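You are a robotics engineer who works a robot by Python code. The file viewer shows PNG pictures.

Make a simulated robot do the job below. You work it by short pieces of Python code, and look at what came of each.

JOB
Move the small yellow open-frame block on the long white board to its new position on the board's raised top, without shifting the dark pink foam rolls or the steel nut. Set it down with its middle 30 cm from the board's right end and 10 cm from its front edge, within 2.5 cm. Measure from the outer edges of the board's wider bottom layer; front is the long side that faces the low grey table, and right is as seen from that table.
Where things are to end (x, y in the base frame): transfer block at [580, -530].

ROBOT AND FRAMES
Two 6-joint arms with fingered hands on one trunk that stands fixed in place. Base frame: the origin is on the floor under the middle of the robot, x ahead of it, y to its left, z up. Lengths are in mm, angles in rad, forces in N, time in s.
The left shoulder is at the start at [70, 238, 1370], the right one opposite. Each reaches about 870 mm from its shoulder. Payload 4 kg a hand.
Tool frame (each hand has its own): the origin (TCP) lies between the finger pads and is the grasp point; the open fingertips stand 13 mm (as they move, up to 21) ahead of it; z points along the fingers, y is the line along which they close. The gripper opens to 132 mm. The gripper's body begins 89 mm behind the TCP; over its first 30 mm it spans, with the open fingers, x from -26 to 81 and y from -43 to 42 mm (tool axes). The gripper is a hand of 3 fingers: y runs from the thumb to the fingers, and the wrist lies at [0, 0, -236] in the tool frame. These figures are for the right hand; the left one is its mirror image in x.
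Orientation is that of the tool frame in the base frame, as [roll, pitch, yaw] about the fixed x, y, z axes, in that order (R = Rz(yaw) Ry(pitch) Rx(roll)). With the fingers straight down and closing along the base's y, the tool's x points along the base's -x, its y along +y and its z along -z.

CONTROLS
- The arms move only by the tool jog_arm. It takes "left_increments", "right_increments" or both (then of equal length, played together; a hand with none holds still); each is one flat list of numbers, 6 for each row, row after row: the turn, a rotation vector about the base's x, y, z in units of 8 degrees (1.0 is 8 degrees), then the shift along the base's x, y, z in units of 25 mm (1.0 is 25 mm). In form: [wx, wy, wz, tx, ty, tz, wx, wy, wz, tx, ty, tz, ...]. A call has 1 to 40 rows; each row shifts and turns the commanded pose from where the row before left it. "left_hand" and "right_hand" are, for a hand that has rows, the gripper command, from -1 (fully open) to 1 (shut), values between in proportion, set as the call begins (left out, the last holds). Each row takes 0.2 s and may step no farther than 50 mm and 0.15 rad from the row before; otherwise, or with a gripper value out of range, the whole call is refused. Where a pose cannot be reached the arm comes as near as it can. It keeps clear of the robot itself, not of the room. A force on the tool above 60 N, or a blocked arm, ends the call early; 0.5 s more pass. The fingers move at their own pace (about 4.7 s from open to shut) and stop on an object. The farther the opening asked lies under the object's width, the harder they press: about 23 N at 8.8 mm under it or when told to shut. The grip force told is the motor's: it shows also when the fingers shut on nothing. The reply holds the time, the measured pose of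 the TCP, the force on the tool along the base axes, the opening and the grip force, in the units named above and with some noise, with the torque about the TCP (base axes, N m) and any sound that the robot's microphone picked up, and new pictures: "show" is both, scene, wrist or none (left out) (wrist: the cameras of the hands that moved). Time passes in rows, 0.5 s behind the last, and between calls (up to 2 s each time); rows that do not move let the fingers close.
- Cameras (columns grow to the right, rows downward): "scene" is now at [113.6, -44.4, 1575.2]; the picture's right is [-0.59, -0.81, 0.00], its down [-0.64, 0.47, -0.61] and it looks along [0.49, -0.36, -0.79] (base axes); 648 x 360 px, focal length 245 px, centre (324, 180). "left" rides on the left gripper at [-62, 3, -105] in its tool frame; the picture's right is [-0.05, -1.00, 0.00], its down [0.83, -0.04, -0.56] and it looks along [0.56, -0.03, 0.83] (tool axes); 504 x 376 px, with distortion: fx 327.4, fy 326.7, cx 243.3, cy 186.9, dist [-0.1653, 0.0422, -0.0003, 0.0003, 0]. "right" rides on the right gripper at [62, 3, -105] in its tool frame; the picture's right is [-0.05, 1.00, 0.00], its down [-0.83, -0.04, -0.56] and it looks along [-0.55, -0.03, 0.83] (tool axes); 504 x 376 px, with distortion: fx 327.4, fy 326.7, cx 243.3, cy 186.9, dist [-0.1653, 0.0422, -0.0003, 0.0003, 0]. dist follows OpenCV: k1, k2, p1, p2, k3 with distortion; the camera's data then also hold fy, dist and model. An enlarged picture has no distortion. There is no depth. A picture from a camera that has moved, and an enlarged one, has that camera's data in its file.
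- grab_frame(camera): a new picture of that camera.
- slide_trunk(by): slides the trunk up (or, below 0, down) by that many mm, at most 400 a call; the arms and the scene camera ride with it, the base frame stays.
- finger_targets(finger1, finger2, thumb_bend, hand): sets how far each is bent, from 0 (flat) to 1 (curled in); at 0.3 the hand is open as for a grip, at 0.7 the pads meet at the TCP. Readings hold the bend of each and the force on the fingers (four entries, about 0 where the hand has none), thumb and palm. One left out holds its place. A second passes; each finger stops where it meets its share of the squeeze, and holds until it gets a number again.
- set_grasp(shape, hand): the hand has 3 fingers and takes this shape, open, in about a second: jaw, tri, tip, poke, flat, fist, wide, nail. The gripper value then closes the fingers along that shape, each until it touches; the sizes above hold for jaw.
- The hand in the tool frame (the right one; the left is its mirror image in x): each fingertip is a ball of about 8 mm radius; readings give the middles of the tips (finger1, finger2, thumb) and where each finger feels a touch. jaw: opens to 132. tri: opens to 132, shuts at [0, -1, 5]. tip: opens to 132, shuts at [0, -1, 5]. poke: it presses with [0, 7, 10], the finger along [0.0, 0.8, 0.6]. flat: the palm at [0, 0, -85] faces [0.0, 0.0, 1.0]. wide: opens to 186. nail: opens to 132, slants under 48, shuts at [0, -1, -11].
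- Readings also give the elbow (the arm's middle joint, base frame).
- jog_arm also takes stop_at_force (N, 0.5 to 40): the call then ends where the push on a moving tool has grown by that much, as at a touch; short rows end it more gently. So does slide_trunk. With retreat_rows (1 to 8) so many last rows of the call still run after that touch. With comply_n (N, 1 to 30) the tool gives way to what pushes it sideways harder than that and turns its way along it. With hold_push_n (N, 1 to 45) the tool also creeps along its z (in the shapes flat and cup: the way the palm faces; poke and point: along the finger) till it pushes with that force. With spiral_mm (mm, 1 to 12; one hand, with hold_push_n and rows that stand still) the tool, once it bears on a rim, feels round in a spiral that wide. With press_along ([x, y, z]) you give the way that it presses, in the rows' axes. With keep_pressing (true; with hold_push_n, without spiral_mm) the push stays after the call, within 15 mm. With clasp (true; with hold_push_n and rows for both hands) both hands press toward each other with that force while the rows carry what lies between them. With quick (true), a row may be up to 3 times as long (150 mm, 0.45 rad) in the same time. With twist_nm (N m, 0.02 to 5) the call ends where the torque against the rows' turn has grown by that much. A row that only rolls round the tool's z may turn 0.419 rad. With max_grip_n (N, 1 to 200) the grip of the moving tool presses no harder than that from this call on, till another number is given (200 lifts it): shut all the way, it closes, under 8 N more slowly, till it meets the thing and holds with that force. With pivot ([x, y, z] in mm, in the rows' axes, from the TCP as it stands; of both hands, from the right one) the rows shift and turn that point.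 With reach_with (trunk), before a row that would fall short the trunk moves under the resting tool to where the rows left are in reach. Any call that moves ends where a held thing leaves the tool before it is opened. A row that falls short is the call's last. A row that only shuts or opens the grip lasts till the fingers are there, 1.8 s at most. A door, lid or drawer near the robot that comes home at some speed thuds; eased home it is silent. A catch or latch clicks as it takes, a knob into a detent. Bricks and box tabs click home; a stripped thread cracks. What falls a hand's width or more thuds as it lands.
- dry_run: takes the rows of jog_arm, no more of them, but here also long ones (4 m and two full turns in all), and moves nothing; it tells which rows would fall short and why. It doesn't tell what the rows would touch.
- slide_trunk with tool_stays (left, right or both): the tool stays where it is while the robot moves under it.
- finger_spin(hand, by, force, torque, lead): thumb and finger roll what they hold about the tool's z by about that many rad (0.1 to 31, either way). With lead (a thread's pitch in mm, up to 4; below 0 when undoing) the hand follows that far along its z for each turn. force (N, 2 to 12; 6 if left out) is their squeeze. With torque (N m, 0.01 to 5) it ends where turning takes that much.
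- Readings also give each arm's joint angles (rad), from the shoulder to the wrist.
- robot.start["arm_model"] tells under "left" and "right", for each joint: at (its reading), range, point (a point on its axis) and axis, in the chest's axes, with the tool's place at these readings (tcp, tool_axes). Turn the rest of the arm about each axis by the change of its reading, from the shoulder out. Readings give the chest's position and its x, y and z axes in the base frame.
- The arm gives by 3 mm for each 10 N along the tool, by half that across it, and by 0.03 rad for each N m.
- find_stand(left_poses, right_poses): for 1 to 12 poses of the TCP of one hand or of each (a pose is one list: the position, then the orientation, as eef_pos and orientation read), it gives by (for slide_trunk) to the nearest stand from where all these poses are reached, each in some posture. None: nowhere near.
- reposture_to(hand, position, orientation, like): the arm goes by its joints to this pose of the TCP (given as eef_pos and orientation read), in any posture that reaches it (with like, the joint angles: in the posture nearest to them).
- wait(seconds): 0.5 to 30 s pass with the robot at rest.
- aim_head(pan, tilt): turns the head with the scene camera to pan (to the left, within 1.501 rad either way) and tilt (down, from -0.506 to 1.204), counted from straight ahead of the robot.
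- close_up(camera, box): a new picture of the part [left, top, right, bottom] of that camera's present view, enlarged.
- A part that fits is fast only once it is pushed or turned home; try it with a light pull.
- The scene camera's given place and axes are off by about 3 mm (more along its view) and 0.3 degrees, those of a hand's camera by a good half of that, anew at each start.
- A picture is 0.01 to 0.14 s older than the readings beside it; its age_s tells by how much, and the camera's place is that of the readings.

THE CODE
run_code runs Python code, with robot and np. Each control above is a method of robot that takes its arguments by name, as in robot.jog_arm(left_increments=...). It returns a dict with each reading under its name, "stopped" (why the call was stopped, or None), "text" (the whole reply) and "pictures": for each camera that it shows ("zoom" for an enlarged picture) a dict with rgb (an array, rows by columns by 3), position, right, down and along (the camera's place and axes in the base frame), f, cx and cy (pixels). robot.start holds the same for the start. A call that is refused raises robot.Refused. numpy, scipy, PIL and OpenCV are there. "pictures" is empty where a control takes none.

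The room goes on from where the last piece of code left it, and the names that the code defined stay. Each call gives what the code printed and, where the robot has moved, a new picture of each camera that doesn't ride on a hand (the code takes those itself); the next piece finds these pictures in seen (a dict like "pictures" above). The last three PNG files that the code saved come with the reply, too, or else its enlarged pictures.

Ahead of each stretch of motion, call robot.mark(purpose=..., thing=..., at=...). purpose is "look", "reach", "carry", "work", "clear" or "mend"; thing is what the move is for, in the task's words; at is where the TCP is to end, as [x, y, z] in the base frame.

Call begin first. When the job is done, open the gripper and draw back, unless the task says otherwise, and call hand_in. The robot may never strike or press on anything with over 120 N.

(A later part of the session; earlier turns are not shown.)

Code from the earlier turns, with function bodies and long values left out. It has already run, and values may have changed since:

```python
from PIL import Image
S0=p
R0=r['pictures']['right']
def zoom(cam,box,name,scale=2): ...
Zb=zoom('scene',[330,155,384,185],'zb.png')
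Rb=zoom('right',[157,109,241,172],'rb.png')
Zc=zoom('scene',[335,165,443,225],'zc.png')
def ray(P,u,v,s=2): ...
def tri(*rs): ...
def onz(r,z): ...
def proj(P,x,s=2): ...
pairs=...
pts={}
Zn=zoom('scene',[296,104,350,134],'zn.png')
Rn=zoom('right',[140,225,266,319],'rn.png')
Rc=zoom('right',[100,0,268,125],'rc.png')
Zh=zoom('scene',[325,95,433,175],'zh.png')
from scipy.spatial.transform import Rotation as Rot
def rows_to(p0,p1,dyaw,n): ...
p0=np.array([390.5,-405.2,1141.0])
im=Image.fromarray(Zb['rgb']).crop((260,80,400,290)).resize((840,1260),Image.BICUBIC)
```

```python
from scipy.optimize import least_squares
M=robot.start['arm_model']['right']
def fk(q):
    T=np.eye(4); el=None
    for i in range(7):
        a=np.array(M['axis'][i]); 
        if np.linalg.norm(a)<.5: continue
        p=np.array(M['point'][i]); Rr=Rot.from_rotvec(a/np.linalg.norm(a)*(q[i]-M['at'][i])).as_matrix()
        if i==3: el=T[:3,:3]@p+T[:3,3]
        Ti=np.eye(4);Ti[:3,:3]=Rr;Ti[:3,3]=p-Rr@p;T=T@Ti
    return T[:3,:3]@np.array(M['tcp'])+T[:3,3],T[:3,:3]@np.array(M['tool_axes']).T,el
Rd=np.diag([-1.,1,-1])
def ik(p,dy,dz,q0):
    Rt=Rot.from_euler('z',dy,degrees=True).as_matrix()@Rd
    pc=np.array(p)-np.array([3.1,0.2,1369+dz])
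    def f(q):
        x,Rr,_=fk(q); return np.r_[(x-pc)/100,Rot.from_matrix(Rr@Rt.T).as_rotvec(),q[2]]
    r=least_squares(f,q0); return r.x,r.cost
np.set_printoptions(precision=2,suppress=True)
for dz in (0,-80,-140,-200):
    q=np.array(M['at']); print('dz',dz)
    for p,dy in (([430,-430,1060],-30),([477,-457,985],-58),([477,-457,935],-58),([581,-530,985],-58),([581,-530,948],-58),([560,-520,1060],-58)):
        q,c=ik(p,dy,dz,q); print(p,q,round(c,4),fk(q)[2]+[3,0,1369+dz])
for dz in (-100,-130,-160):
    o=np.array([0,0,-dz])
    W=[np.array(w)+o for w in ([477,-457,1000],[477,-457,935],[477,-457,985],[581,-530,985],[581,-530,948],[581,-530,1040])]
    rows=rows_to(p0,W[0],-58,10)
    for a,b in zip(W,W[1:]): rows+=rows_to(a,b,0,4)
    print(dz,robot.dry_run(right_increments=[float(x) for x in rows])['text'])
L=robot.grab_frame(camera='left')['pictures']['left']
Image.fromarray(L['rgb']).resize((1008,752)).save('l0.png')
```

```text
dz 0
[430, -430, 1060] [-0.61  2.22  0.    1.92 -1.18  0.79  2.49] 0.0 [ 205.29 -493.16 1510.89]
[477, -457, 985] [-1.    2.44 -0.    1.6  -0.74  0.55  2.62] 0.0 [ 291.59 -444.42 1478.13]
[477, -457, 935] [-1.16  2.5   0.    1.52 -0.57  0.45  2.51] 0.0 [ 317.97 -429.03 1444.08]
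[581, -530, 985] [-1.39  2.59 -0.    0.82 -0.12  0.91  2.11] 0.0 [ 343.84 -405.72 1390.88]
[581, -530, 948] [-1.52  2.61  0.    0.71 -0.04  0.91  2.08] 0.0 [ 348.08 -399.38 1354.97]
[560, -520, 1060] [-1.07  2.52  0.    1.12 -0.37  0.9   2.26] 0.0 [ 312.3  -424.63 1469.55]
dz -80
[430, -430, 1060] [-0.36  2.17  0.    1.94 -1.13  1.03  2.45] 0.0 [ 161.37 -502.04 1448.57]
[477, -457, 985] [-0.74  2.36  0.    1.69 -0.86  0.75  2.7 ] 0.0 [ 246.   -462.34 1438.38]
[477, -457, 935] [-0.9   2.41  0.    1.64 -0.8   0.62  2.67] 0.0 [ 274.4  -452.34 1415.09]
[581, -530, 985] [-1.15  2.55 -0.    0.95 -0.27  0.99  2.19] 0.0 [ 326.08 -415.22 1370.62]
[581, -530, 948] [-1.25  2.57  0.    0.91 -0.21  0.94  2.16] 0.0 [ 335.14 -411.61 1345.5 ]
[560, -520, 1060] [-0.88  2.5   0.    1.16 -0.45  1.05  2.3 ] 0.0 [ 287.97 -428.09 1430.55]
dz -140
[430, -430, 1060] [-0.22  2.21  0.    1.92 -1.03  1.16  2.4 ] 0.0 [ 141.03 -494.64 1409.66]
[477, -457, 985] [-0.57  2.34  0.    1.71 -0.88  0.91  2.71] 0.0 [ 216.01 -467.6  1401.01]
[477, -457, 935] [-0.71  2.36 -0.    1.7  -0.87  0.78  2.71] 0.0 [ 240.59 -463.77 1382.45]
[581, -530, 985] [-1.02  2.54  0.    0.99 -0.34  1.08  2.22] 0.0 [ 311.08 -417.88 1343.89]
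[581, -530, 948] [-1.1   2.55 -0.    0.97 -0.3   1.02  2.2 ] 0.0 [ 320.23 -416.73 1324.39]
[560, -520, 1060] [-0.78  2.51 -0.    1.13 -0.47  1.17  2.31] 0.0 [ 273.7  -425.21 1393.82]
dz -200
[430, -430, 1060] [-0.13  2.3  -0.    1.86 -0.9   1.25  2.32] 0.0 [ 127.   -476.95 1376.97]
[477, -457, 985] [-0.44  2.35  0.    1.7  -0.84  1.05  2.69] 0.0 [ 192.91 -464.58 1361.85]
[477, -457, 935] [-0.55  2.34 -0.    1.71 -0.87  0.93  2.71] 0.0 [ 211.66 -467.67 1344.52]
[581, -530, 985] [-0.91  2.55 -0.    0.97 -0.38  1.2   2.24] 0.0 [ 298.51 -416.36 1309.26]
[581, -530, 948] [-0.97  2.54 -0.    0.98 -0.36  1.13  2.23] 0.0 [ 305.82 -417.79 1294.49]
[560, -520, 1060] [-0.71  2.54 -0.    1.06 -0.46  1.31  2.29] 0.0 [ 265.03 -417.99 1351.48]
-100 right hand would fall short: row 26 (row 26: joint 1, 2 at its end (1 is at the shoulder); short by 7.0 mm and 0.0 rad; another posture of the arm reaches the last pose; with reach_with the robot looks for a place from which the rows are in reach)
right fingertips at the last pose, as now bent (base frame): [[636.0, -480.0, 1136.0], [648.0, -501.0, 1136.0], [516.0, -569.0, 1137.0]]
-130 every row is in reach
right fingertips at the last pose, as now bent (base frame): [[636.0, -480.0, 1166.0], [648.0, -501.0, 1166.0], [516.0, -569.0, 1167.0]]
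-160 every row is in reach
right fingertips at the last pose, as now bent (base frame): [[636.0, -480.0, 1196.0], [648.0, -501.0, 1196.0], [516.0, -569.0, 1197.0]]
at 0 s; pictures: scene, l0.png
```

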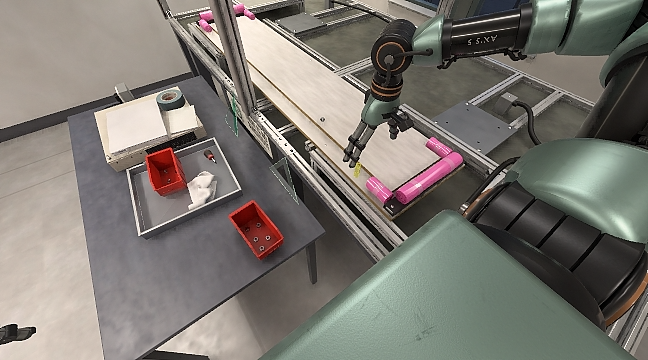

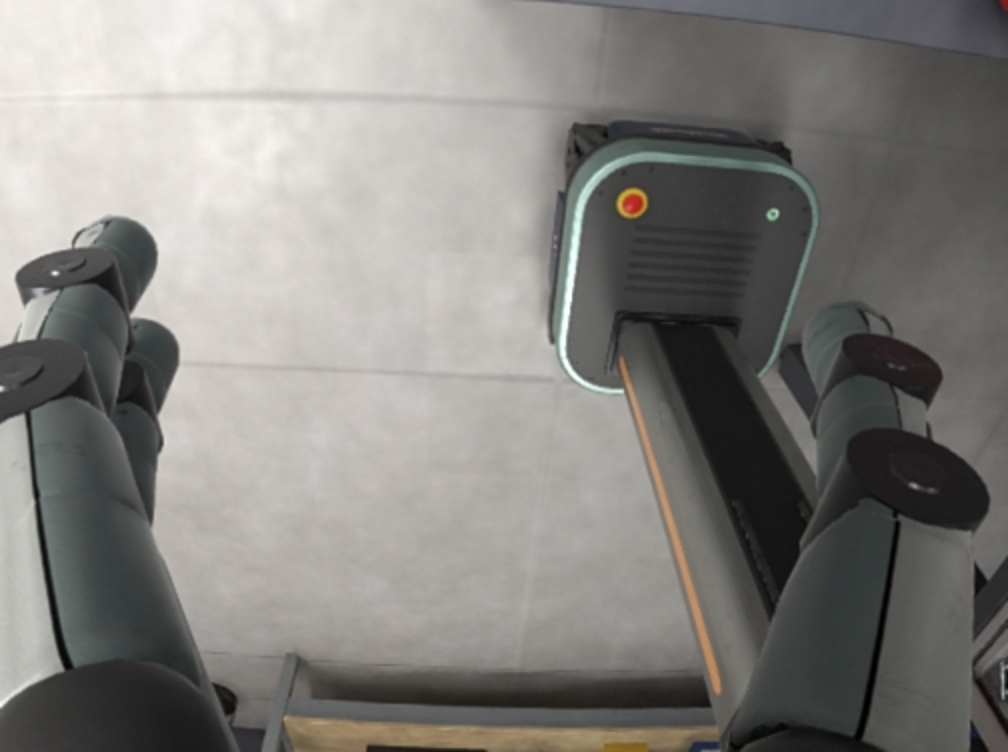

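```python
import cv2
def rayd(P,u,v,s=3):
    u=(u+0.5)/s-0.5; v=(v+0.5)/s-0.5
    K=np.array([[P['f'],0,P['cx']],[0,P['fy'],P['cy']],[0,0,1]])
    x,y=cv2.undistortPoints(np.array([[[u,v]]],float),K,np.array(P['dist']))[0,0]
    d=P['along']+P['right']*x+P['down']*y
    return np.array(P['position'],float),d/np.linalg.norm(d)
for a,b in (((818,785),(876,452)),((818,877),(841,415)),((924,437),(897,612)),((905,730),(808,502)),((855,750),(858,472)),((897,172),(977,695))):
    print(tri(rayd(R0,*a),ray(S0,*b,s=3)))
print('roll seam',tri(ray(Rc,621,540),ray(Zc,386,192)))
```

```text
(array([ 795.76, -370.66,  814.59]), [4.5, 4.5])
(array([ 898.21, -370.37,  808.16]), [5.5, 5.5])
(array([ 626.32, -289.34,  677.06]), [6.9, 6.9])
(array([ 900.4 , -287.6 ,  661.29]), [5.9, 5.9])
(array([ 806.82, -343.17,  777.11]), [7.0, 7.0])
(array([ 458.03, -309.69,  669.82]), [7.0, 7.0])
roll seam (array([ 420.  , -444.65,  942.13]), [3.2, 3.2])
at 0 s; pictures: none, as the robot has not moved
```

```python
def Rof(o): return Rot.from_euler('xyz',o)
def smooth(n):
    t=np.linspace(0,1,n+1); return np.diff(0.35*t+0.65*(3*t**2-2*t**3))
def path(st,p1,yaw,n):
    p=np.array(st['right_eef_pos']); Rt=Rot.from_matrix(Rot.from_euler('z',yaw,degrees=True).as_matrix()@Rd)
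    w=np.degrees((Rt*Rof(st['right_orientation']).inv()).as_rotvec())/8
    d=(np.array(p1,float)-p)/25
    return [float(x) for s in smooth(n) for x in np.r_[w*s,d*s]]
def show(st): print({k:v for k,v in st.items() if k.startswith('right') or k in('stopped','time','chest position','sound')})
robot.mark(purpose="reach",thing="yellow open-frame block",at=[477,-457,935])
st=robot.slide_trunk(by=-140); show(st)
if not st['stopped']:
    R1=zoom('right',[0,0,504,376],'r1.png')
    st=robot.jog_arm(right_increments=path(st,[477,-457,985],-58,14),right_hand=0.3); show(st)
    R2=zoom('right',[126,60,378,248],'r2.png')
    Z2=zoom('scene',[320,110,428,170],'z2.png')
```

```text
{'stopped': None, 'time': 2.2, 'right_eef_pos': [389.8, -405.8, 1002.4], 'right_orientation': [3.14, -0.002, 3.141], 'right_wrist_force': [0.3, 0.2, -0.2], 'right_wrist_torque': [0.01, -0.02, 0.03], 'right_width': 131.9, 'right_gripper_force': 0.1, 'right_shape': 'jaw', 'right_bend': [0.3, 0.3, 0.3], 'right_finger forces': [0.0, 0.1, 0.0, 0.1, 0.0, 0.0], 'right_fingertips': [[12.4, 73.5, 4.2], [-12.0, 74.4, 5.3], [-0.2, -75.2, 3.8]], 'right_joint angles': [-0.168, 1.925, 0.0, 2.129, -1.356, 1.241, 2.124], 'right_elbow': [117.9, -536.5, 1334.3], 'chest position': [2.3, 0.5, 1229.8]}
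r1.png (376, 504, 3) {'position': array([ 330.4, -403.1, 1106. ]), 'right': array([0.05, 1.  , 0.  ]), 'down': array([ 0.83, -0.04,  0.55]), 'along': array([ 0.55, -0.03, -0.83]), 'f': 279.9, 'cx': 242.4, 'cy': 186.7, 'age_s': 0.053}
{'stopped': None, 'time': 6.0, 'right_eef_pos': [477.3, -457.5, 985.9], 'right_orientation': [-3.137, -0.002, 2.135], 'right_wrist_force': [0.4, -0.3, -0.5], 'right_wrist_torque': [0.02, 0.0, 0.0], 'right_width': 45.6, 'right_gripper_force': 0.1, 'right_shape': 'jaw', 'right_bend': [0.56, 0.56, 0.56], 'right_finger forces': [0.0, 0.0, 0.0, 0.0, 0.0, 0.1], 'right_fingertips': [[11.6, 31.1, 5.8], [-12.2, 30.7, 6.3], [0.2, -32.0, 4.7]], 'right_joint angles': [-0.562, 2.335, 0.0, 1.719, -0.887, 0.911, 2.714], 'right_elbow': [213.0, -469.6, 1399.0], "right joints allow a turn about the tool's z of": [0.175, -5.585], 'chest position': [3.3, -0.2, 1229.7]}
r2.png (376, 504, 3) {'position': array([ 448.6, -402.2, 1090.7]), 'right': array([ 0.87,  0.49, -0.  ]), 'down': array([ 0.41, -0.72,  0.55]), 'along': array([ 0.27, -0.48, -0.83]), 'f': 621.9, 'cx': 233.7, 'cy': 255.4, 'age_s': 0.029}
z2.png (360, 648, 3) {'position': array([ 114. ,  -44.3, 1434.8]), 'right': array([-0.59, -0.81,  0.  ]), 'down': array([-0.64,  0.47, -0.61]), 'along': array([ 0.49, -0.36, -0.79]), 'f': 1471.2, 'cx': 24.0, 'cy': 420.0, 'age_s': 0.029}
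at 6 s; pictures: scene, r1.png, r2.png, z2.png
```

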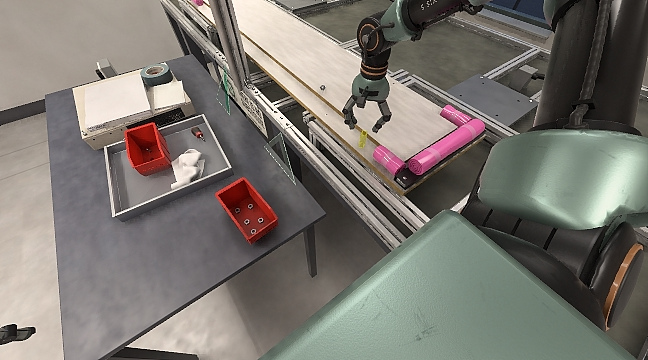

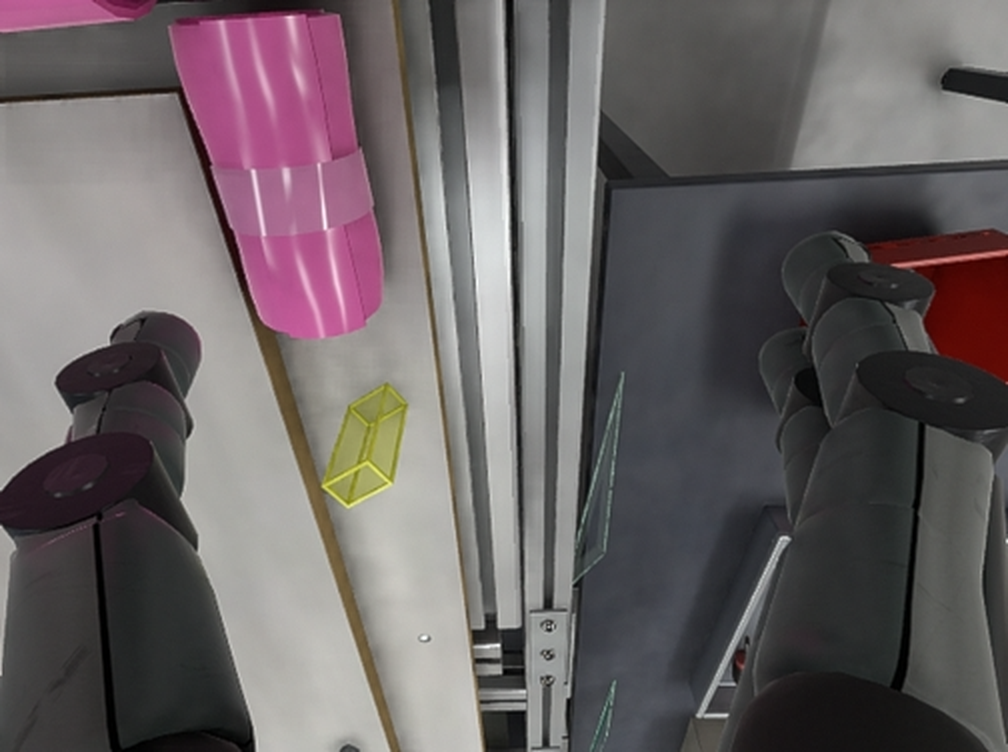

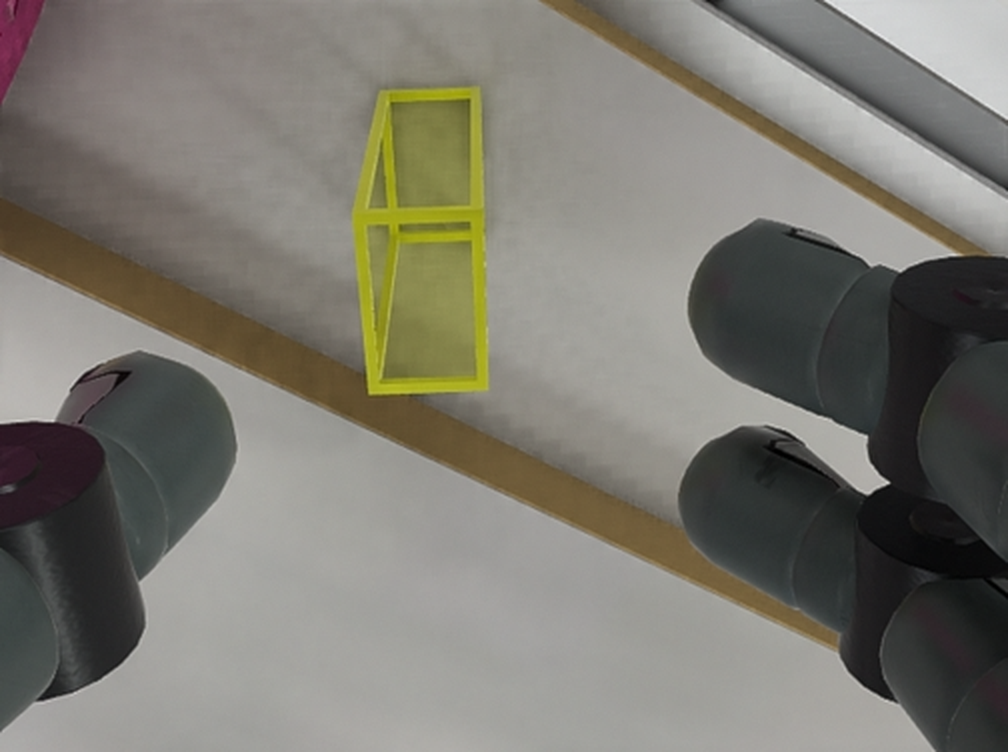

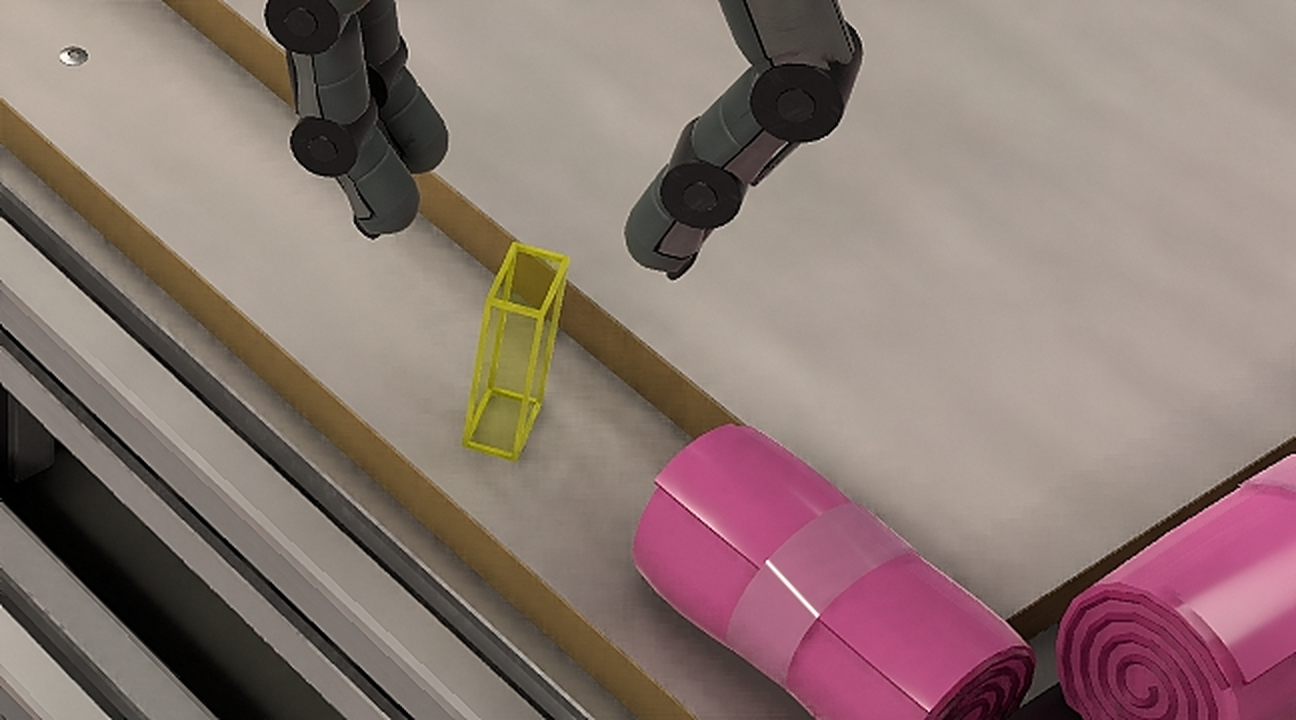

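```python
obs=[(Rb,'h',{k:v[1] for k,v in pairs.items()}),(Zb,'s',{k:v[0] for k,v in pairs.items()}),
(R1,'h',{'C':(371,459),'D':(393,484),'A':(348,508),'B':(322,486),"C'":(388,382),"D'":(409,404),"B'":(348,407)}),
(R2,'h',{'C':(353,209),'D':(485,206),'A':(489,390),'B':(368,395),"C'":(379,90),"D'":(481,87)}),
(Z2,'s',{'C':(543,316),'D':(487,299),'A':(514,241),'B':(570,257),"C'":(517,460),"D'":(462,444),"B'":(543,404)})]
extra=[(Rc,'h',0,(295,91)),(R1,'h',0,(178,93)),(Rn,'h',1,(621,164)),(R1,'h',1,(424,638)),(Zh,'s',1,(167,450)),(Z2,'s',1,(73,56)),(Zn,'s',2,(638,370)),(Rn,'h',2,(360,635))]
sg={'C':(-1,1),'D':(1,1),'A':(1,-1),'B':(-1,-1)}
def adj(P,e):
    Q=dict(P); A=np.c_[P['right'],P['down'],P['along']]
    Q['position']=P['position']+A@e[:3]; A=A@Rot.from_rotvec(np.radians(e[3:])).as_matrix()
    Q['right'],Q['down'],Q['along']=A.T; return Q
def corner(b,k):
    u=np.array([np.cos(b[3]),np.sin(b[3]),0]);v=np.array([-u[1],u[0],0]);s=sg[k[0]]
    return b[:3]+u*s[0]*b[4]/2+v*s[1]*b[5]/2+np.array([0,0,0 if "'" in k else b[6]])
def res(x):
    b=x[:7];E={'h':x[7:13],'s':x[13:19]};X=x[19:28].reshape(3,3);r=[]
    for P,c,o in obs:
        Q=adj(P,E[c])
        for k,uv in o.items(): r+=list((np.array(proj(Q,corner(b,k)))-uv)/(1+2*P['f']*0.0012))
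    for P,c,i,uv in extra: r+=list((np.array(proj(adj(P,E[c]),X[i]))-uv)/(1+2*P['f']*0.0008))
    return np.r_[r,E['h']/[1.8,1.8,2.5,.18,.18,.18],E['s']/[3,3,5,.3,.3,.3]]
x0=np.r_[477,-457,902,np.radians(32),14.5,23.5,49,np.zeros(12),350,-490,918,660,-460,902,783,-525,925]
sol=least_squares(res,x0);x=sol.x
print(sol.cost,x[:3],np.degrees(x[3]),x[4:7],'\n',x[7:13],x[13:19],'\n',x[19:])
for k in obs[3][2]: print(k,tri(*[ray(P,*o[k]) for P,c,o in obs if c=='h']))
Eh,Es=x[7:13],x[13:19]; B=x[:7]; zl=B[2]
print('board corner',onz(ray(adj(Zc,Es),681,652),zl),onz(ray(adj(Zc,Es),1296,195),zl),onz(ray(adj(Zn,Es),0,490),zl))
print('step foot',onz(ray(adj(R2,Eh),0,197),zl),onz(ray(adj(R2,Eh),680,525),zl))
for h in (14,16,18): print(h,onz(ray(adj(R2,Eh),0,254),zl+h),onz(ray(adj(R2,Eh),838,652),zl+h))
Rt=Rof(st['right_orientation']).as_matrix()
for t in st['right_fingertips']:
    w=np.array(st['right_eef_pos'])+Rt@t; print(w,np.array(proj(R2,w)),np.array(proj(adj(R2,Eh),w)),np.array(proj(adj(Z2,Es),w)))
```

```text
14.365964240040482 [ 473.46 -455.73  913.26] 31.49095863410848 [14.16 22.43 47.76] 
 [ 1.69  0.48 -0.57 -0.03 -0.29 -0.19] [ 2.94 -0.67  6.14 -0.15  0.37 -0.13] 
 [ 347.68 -490.53  931.27  654.26 -456.5   910.78  757.97 -517.47  935.94]
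C (array([ 460.85, -449.82,  960.48]), [0.4, 0.3, 0.2])
D (array([ 472.98, -442.9 ,  960.45]), [0.8, 1.1, 0.3])
A (array([ 484.49, -461.73,  960.52]), [0.8, 0.8, 0.0])
B (array([ 472.23, -468.88,  961.17]), [0.7, 0.6, 0.2])
C' (array([ 460.59, -450.01,  913.43]), [0.7, 0.8, 0.2])
D' (array([ 472.85, -442.85,  912.67]), [0.6, 0.8, 0.2])
board corner [ 280.04 -428.73  913.26] [ 280.55 -674.64  913.26] [ 819.12 -427.66  913.26]
step foot [ 419.47 -491.39  913.26] [ 540.28 -490.18  913.26]
14 [ 424.4  -492.32  927.26] [ 571.69 -491.57  927.26]
16 [ 424.71 -491.21  929.26] [ 570.21 -490.47  929.26]
18 [ 425.03 -490.11  931.26] [ 568.72 -489.37  931.26]
[ 497.35 -431.07  979.98] [767.01 297.13] [755.35 293.06] [391.86 200.9 ]
[ 509.73 -451.4   979.43] [744.28 501.55] [733.89 497.2 ] [423.45 141.55]
[ 450.13 -474.45  981.35] [136.04 436.14] [127.92 429.94] [670.54 234.03]
at 6 s; pictures: none, as the robot has not moved
```

```python
print('roll seam',tri(ray(adj(Rc,Eh),621,540),ray(adj(Zc,Es),386,192),ray(adj(Z2,Es),655,483),ray(adj(R1,Eh),367,325)))
print('roll end top',[onz(ray(adj(R1,Eh),315,338),z) for z in (955,960,965)])
# thumb joints lie in the tool's x=0 plane
n=Rt[:,0];pp=np.array(st['right_eef_pos'])
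for uv in ((700,194),(796,102)):
    o,d=ray(adj(Z2,Es),*uv); t=((pp+10*n-o)@n)/(d@n); print(Rt.T@(o+t*d-pp))
```

```text
roll seam (array([ 416.08, -445.61,  946.3 ]), [0.3, 0.4, 0.4, 0.2])
roll end top [array([ 415.44, -460.31,  955.  ]), array([ 412.65, -458.37,  960.  ]), array([ 409.85, -456.42,  965.  ])]
[ 10.   -37.45 -16.25]
[ 10.   -52.82 -45.86]
at 6 s; pictures: none, as the robot has not moved
```

```python
G=[473.3,-455.6,951]
robot.mark(purpose="reach",thing="yellow open-frame block",at=G)
st=robot.jog_arm(right_increments=path(st,G,-58.5,6),right_hand=0.55,max_grip_n=8); show(st)
R3=zoom('right',[126,90,378,278],'r3.png')
Z3=zoom('scene',[336,122,390,152],'z3.png')
print({k:np.array(proj(adj(R3,Eh),corner(B,k))) for k in 'ABCD'})
Rt=Rof(st['right_orientation']).as_matrix(); print(Rt.T@(B[:3]-st['right_eef_pos']))
```

```text
{'stopped': None, 'time': 7.6, 'right_eef_pos': [472.5, -455.0, 949.3], 'right_orientation': [3.138, 0.0, 2.114], 'right_wrist_force': [-0.1, 0.1, -0.6], 'right_wrist_torque': [0.02, -0.01, 0.0], 'right_width': 29.2, 'right_gripper_force': 0.0, 'right_shape': 'jaw', 'right_bend': [0.61, 0.61, 0.61], 'right_finger forces': [0.1, 0.0, 0.1, 0.0, 0.0, 0.0], 'right_fingertips': [[11.9, 23.3, 4.9], [-12.0, 22.7, 4.3], [0.3, -24.0, 4.7]], 'right_joint angles': [-0.639, 2.323, 0.0, 1.737, -0.923, 0.819, 2.761], 'right_elbow': [224.8, -472.6, 1385.6], "right joints allow a turn about the tool's z of": [0.175, -5.76], 'chest position': [3.2, -0.2, 1229.7]}
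r3.png (376, 504, 3) {'position': array([ 443.2, -400.9, 1055.1]), 'right': array([0.88, 0.47, 0.  ]), 'down': array([ 0.39, -0.73,  0.55]), 'along': array([ 0.27, -0.49, -0.83]), 'f': 626.7, 'cx': 233.8, 'cy': 194.0, 'age_s': 0.029}
z3.png (360, 648, 3) {'position': array([ 113.9,  -44.3, 1434.8]), 'right': array([-0.59, -0.81,  0.  ]), 'down': array([-0.64,  0.47, -0.61]), 'along': array([ 0.49, -0.36, -0.79]), 'f': 2942.4, 'cx': -144.0, 'cy': 696.0, 'age_s': 0.03}
{'A': array([540.56, 476.83]), 'B': array([392.6 , 483.13]), 'C': array([369.33, 276.98]), 'D': array([534.34, 269.06])}
[-1.12  0.32 36.04]
at 8 s; pictures: scene, r3.png, z3.png
```

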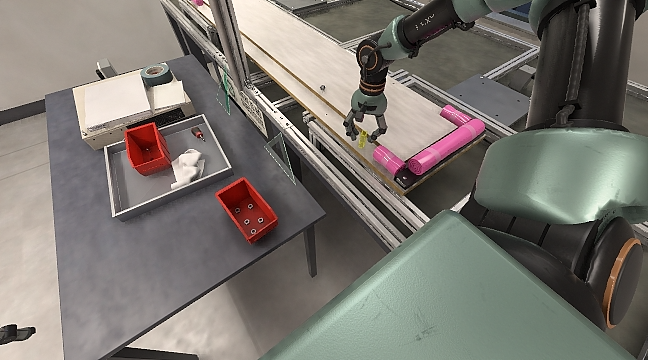

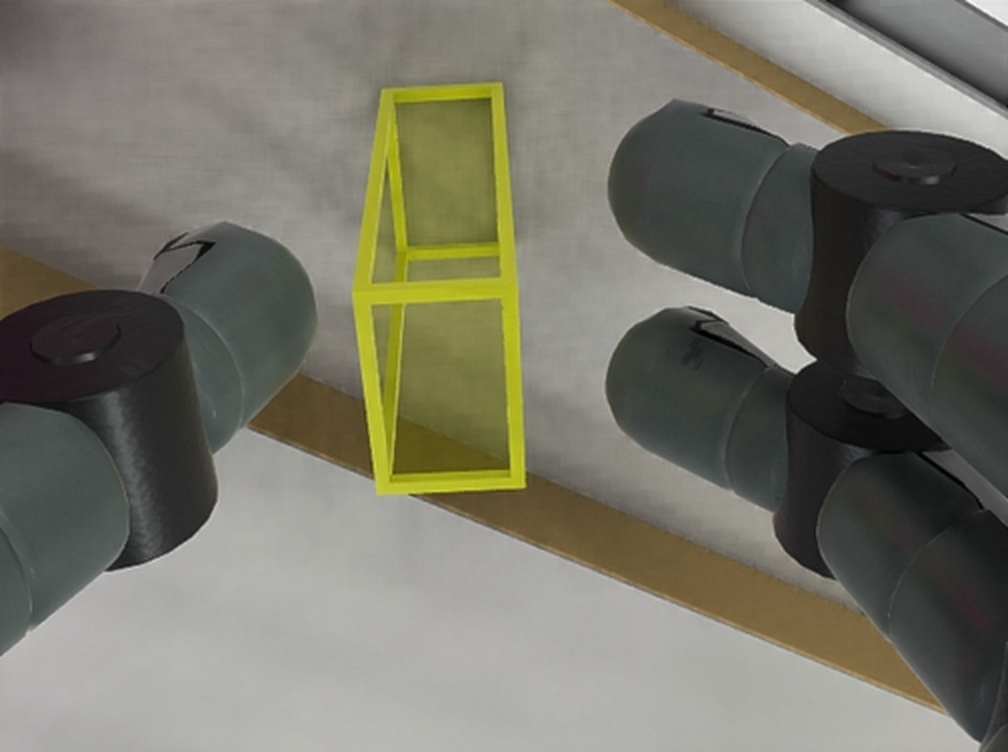

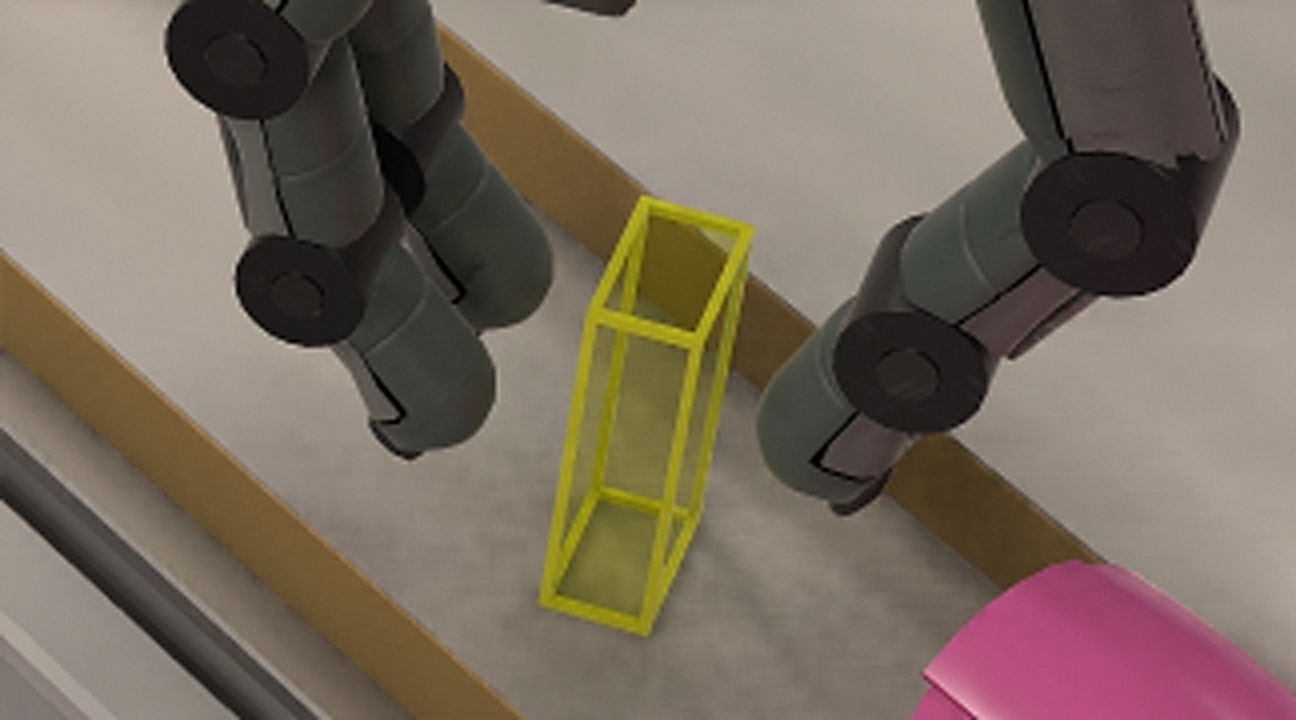

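```python
sh=(-1.3*Rt[:,1]-0.7*Rt[:,0])/25
robot.mark(purpose="reach",thing="yellow open-frame block",at=[472,-456,950])
st=robot.jog_arm(right_increments=[0,0,0,float(sh[0]),float(sh[1]),0]+[0]*6*6,right_hand=1,max_grip_n=6); show(st)
R4=zoom('right',[126,90,378,278],'r4.png')
Z4=zoom('scene',[336,122,390,152],'z4.png')
```

```text
{'stopped': None, 'time': 9.1, 'right_eef_pos': [470.5, -456.5, 948.2], 'right_orientation': [3.138, 0.0, 2.116], 'right_wrist_force': [-0.3, -0.2, 0.3], 'right_mean force': [-0.05, 0.02, 0.34], 'right_wrist_torque': [0.0, -0.03, -0.01], 'right_width': 10.4, 'right_gripper_force': 6.1, 'right_shape': 'jaw', 'right_bend': [0.67, 0.66, 0.68], 'right_finger forces': [2.8, 2.9, 0.0, 0.0, 5.9, 0.0], 'right_fingertips': [[11.8, 14.4, 4.1], [-12.2, 13.7, 4.8], [-0.3, -12.6, 4.3]], 'right_touch': [[11.2, 7.9, 5.9], [-9.0, 8.2, 5.7], [0.6, -5.9, 3.7]], 'right_joint angles': [-0.635, 2.316, 0.0, 1.738, -0.93, 0.822, 2.761], 'right_elbow': [223.7, -472.2, 1387.5], "right joints allow a turn about the tool's z of": [0.175, -5.76], 'chest position': [3.2, -0.3, 1229.7]}
r4.png (376, 504, 3) {'position': array([ 443.8, -402. , 1055.2]), 'right': array([0.88, 0.47, 0.  ]), 'down': array([ 0.39, -0.73,  0.56]), 'along': array([ 0.26, -0.49, -0.83]), 'f': 626.7, 'cx': 233.8, 'cy': 194.0, 'age_s': 0.043}
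z4.png (360, 648, 3) {'position': array([ 113.9,  -44.3, 1434.8]), 'right': array([-0.59, -0.81,  0.  ]), 'down': array([-0.64,  0.47, -0.61]), 'along': array([ 0.49, -0.36, -0.79]), 'f': 2942.4, 'cx': -144.0, 'cy': 696.0, 'age_s': 0.043}
at 9 s; pictures: scene, r4.png, z4.png
```

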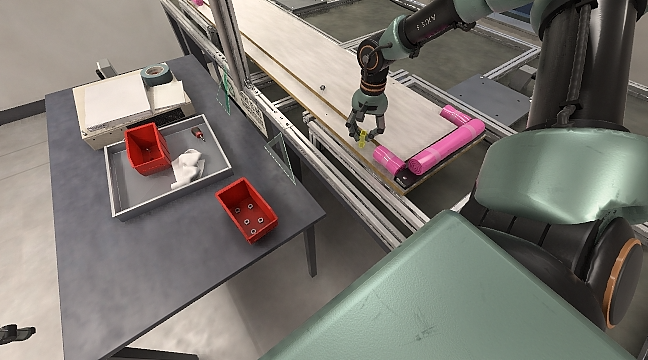

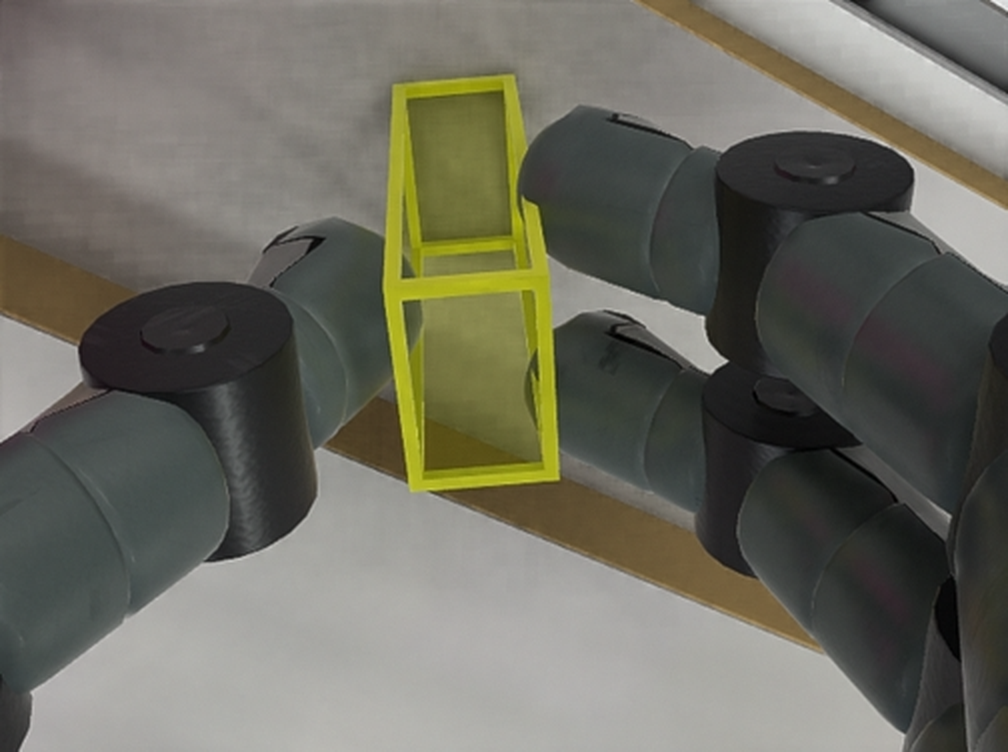

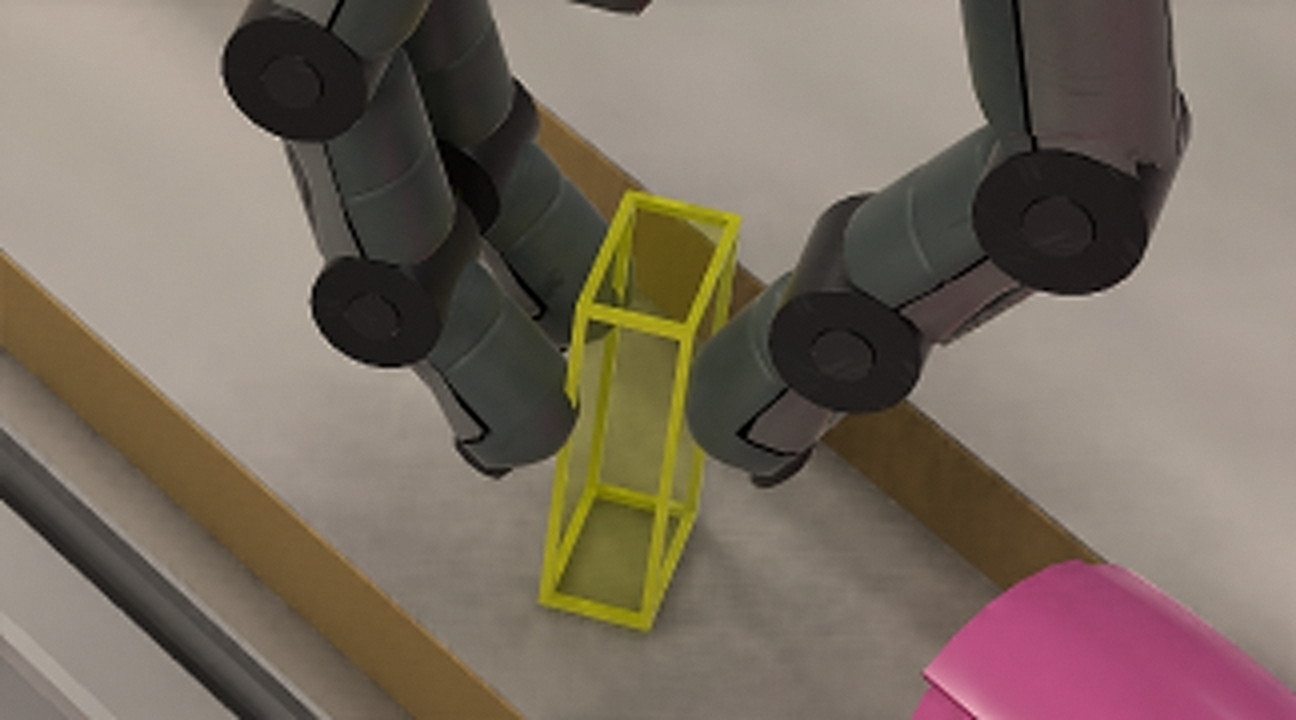

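```python
def bez(P,n):
    P=np.array(P,float); t=np.r_[0,np.cumsum(smooth(n))][:,None]
    C=(1-t)**3*P[0]+3*t*(1-t)**2*P[1]+3*t**2*(1-t)*P[2]+t**3*P[3]
    return C,[float(v) for d in np.diff(C,axis=0) for v in np.r_[0,0,0,d/25]]
a=np.array([471.5,-456.3,949.0])
C,rows=bez([a,a+[0,0,70],[579.5,-530,1025],[579.5,-530,976]],14)
print(C); d=robot.dry_run(right_increments=rows); print(d['text'])
if 'every row' in d['text']:
    robot.mark(purpose="carry",thing="yellow open-frame block",at=[580,-530,966])
    st=robot.jog_arm(right_increments=rows); show(st)
    R5=zoom('right',[126,90,378,278],'r5.png')
    u,v=proj(robot.grab_frame(camera='scene')['pictures']['scene'],[580,-530,955],1)
    Z5=zoom('scene',[int(u)-27,int(v)-15,int(u)+27,int(v)+15],'z5.png')
```

```text
[[ 471.5  -456.3   949.  ]
 [ 471.88 -456.56  956.01]
 [ 473.76 -457.84  965.65]
 [ 478.21 -460.88  976.48]
 [ 485.88 -466.11  987.11]
 [ 496.83 -473.58  996.33]
 [ 510.42 -482.86 1003.2 ]
 [ 525.5  -493.15 1007.12]
 [ 540.58 -503.44 1007.88]
 [ 554.17 -512.72 1005.63]
 [ 565.12 -520.19 1000.89]
 [ 572.79 -525.42  994.48]
 [ 577.24 -528.46  987.42]
 [ 579.12 -529.74  980.87]
 [ 579.5  -530.    976.  ]]
every row is in reach
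right fingertips at the last pose, as now bent (base frame): [[586.0, -512.0, 972.0], [598.0, -532.0, 972.0], [569.0, -536.0, 973.0]]
{'stopped': None, 'time': 12.3, 'right_eef_pos': [580.6, -529.4, 976.4], 'right_orientation': [3.136, 0.006, 2.117], 'right_wrist_force': [-1.1, 0.9, -0.4], 'right_wrist_torque': [-0.06, -0.02, 0.0], 'right_width': 11.9, 'right_gripper_force': 6.0, 'right_shape': 'jaw', 'right_bend': [0.67, 0.67, 0.67], 'right_finger forces': [2.7, 2.6, 0.1, 0.1, 5.5, 0.1], 'right_fingertips': [[11.8, 14.4, 4.1], [-12.2, 13.7, 4.8], [-0.3, -12.6, 4.3]], 'right_touch': [[10.7, 6.6, 5.7], [-8.6, 8.7, 5.1], [0.1, -6.7, 3.6]], 'right_joint angles': [-1.002, 2.531, 0.0, 1.028, -0.36, 1.045, 2.248], 'right_elbow': [309.9, -419.7, 1348.4], "right joints allow a turn about the tool's z of": [0.698, -5.236], 'chest position': [3.7, -0.3, 1229.7]}
r5.png (376, 504, 3) {'position': array([ 550.3, -474.7, 1081.3]), 'right': array([0.88, 0.47, 0.01]), 'down': array([ 0.39, -0.73,  0.56]), 'along': array([ 0.27, -0.49, -0.83]), 'f': 626.7, 'cx': 233.8, 'cy': 194.0, 'age_s': 0.054}
z5.png (360, 648, 3) {'position': array([ 114.5,  -44.4, 1434.8]), 'right': array([-0.59, -0.81,  0.  ]), 'down': array([-0.64,  0.47, -0.61]), 'along': array([ 0.49, -0.36, -0.79]), 'f': 2942.4, 'cx': -108.0, 'cy': 1056.0, 'age_s': 0.021}
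at 12 s; pictures: scene, r5.png, z5.png
```

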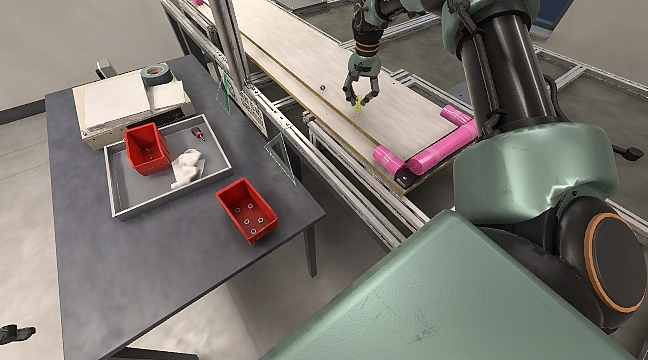

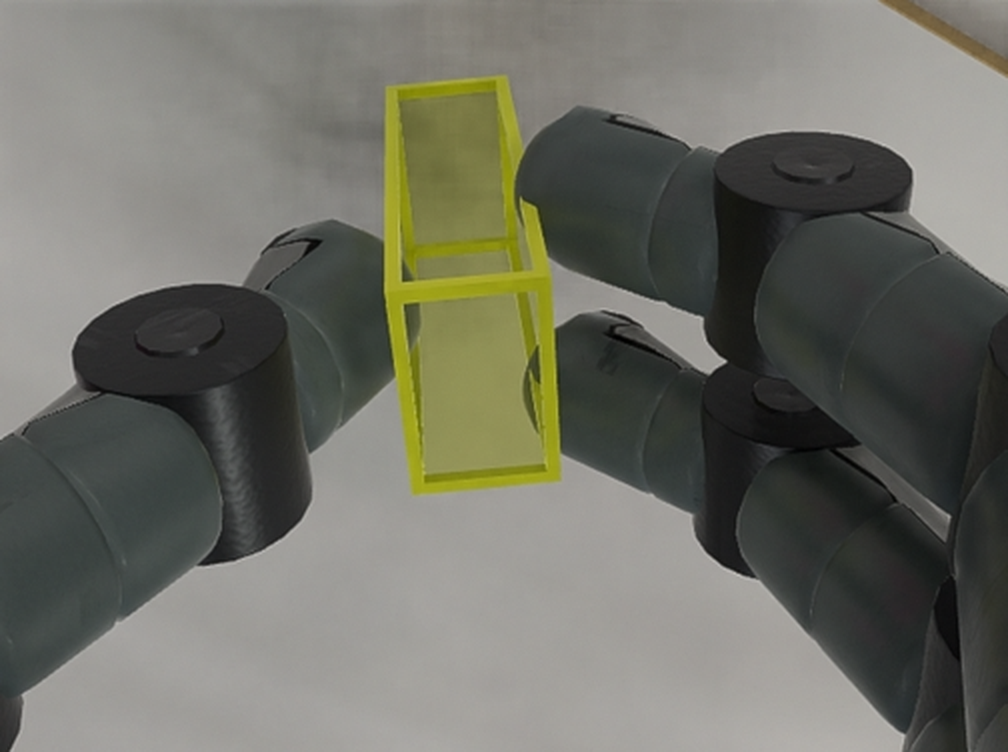

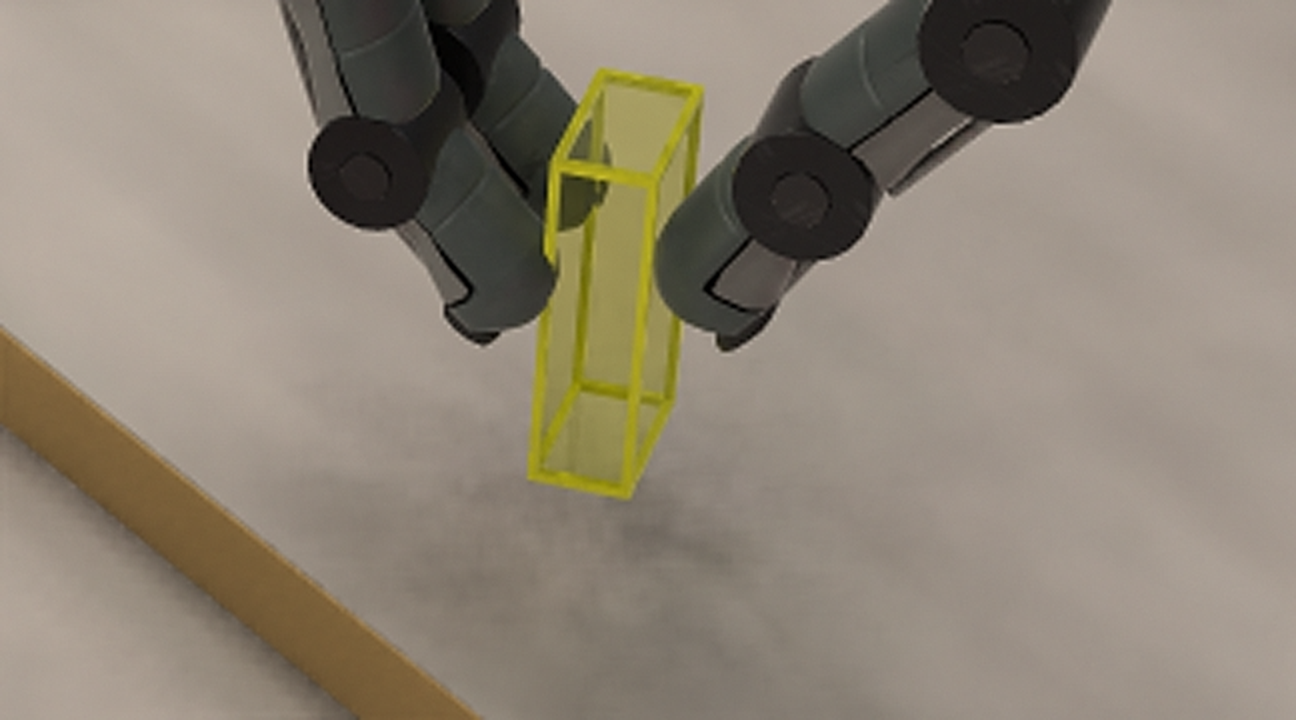

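```python
o5={'C':((386,283),(656,187)),'D':((551,271),(551,167)),'A':((562,483),(600,68)),'B':((414,495),(704,86)),"C'":((386,86),(631,500)),"D'":((507,75),(526,479))}
P5={}
for k,(a_,b_) in o5.items():
    P5[k],e=tri(ray(adj(R5,Eh),*a_),ray(adj(Z5,Es),*b_)); print(k,P5[k],e)
up=(P5['C']+P5['D']-P5["C'"]-P5["D'"]);up/=np.linalg.norm(up);print(up*100,np.degrees(np.arccos(up[2])))
print(np.mean([P5[k] for k in 'ABCD'],0))
```

```text
C [ 570.48 -522.5   989.39] [0.4, 0.4]
D [ 582.56 -515.53  988.25] [0.4, 0.4]
A [ 594.77 -534.33  988.83] [0.4, 0.4]
B [ 582.53 -541.09  990.3 ] [0.4, 0.4]
C' [ 568.46 -524.19  941.93] [0.4, 0.4]
D' [ 580.45 -516.49  941.26] [0.6, 0.6]
[ 4.37  2.79 99.87] 2.9708500907231317
[ 582.58 -528.37  989.19]
at 12 s; pictures: none, as the robot has not moved
```

```python
w=np.degrees(np.cross(up,[0,0,1]))/8/3
rows=[float(v) for v in np.r_[w,np.array([-0.6,-0.3,-2.6])/25]]*3+[0,0,0,0,0,-1.0/25]*8
robot.mark(purpose="carry",thing="yellow open-frame block",at=[579,-530,965])
st=robot.jog_arm(right_increments=rows,stop_at_force=2.0); show(st)
R6=zoom('right',[126,90,378,278],'r6.png')
Z6=zoom('scene',[int(u)-27,int(v)-15,int(u)+27,int(v)+15],'z6.png')
```

```text
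{'stopped': "stopped in row 10 (right hand): the force on the tool changed by as much as was asked; the commanded pose now lies on the row's line, as far along as the tool got", 'time': 14.8, 'right_eef_pos': [578.5, -529.9, 963.6], 'right_orientation': [3.086, -0.001, 2.116], 'right_wrist_force': [-0.3, 0.4, 1.7], 'right_wrist_torque': [-0.02, 0.01, -0.01], 'right_width': 12.1, 'right_gripper_force': 5.9, 'right_shape': 'jaw', 'right_bend': [0.67, 0.67, 0.67], 'right_finger forces': [2.5, 3.0, 0.0, 0.1, 5.5, 0.0], 'right_fingertips': [[12.6, 13.1, 5.2], [-12.0, 13.0, 5.3], [-0.3, -12.6, 4.3]], 'right_touch': [[10.6, 6.7, 3.9], [-8.9, 8.2, 5.1], [-0.3, -6.2, 3.7]], 'right_joint angles': [-0.998, 2.499, 0.0, 1.065, -0.337, 0.983, 2.22], 'right_elbow': [305.8, -427.8, 1343.4], "right joints allow a turn about the tool's z of": [0.698, -5.236], 'chest position': [3.5, -0.1, 1229.7]}
r6.png (376, 504, 3) {'position': array([ 544.8, -477.6, 1069. ]), 'right': array([0.88, 0.47, 0.05]), 'down': array([ 0.37, -0.75,  0.55]), 'along': array([ 0.3 , -0.47, -0.83]), 'f': 626.7, 'cx': 233.8, 'cy': 194.0, 'age_s': 0.032}
z6.png (360, 648, 3) {'position': array([ 114.3,  -44.2, 1434.8]), 'right': array([-0.59, -0.81,  0.  ]), 'down': array([-0.64,  0.47, -0.61]), 'along': array([ 0.49, -0.36, -0.79]), 'f': 2942.4, 'cx': -108.0, 'cy': 1056.0, 'age_s': 0.032}
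at 15 s; pictures: scene, r6.png, z6.png
```

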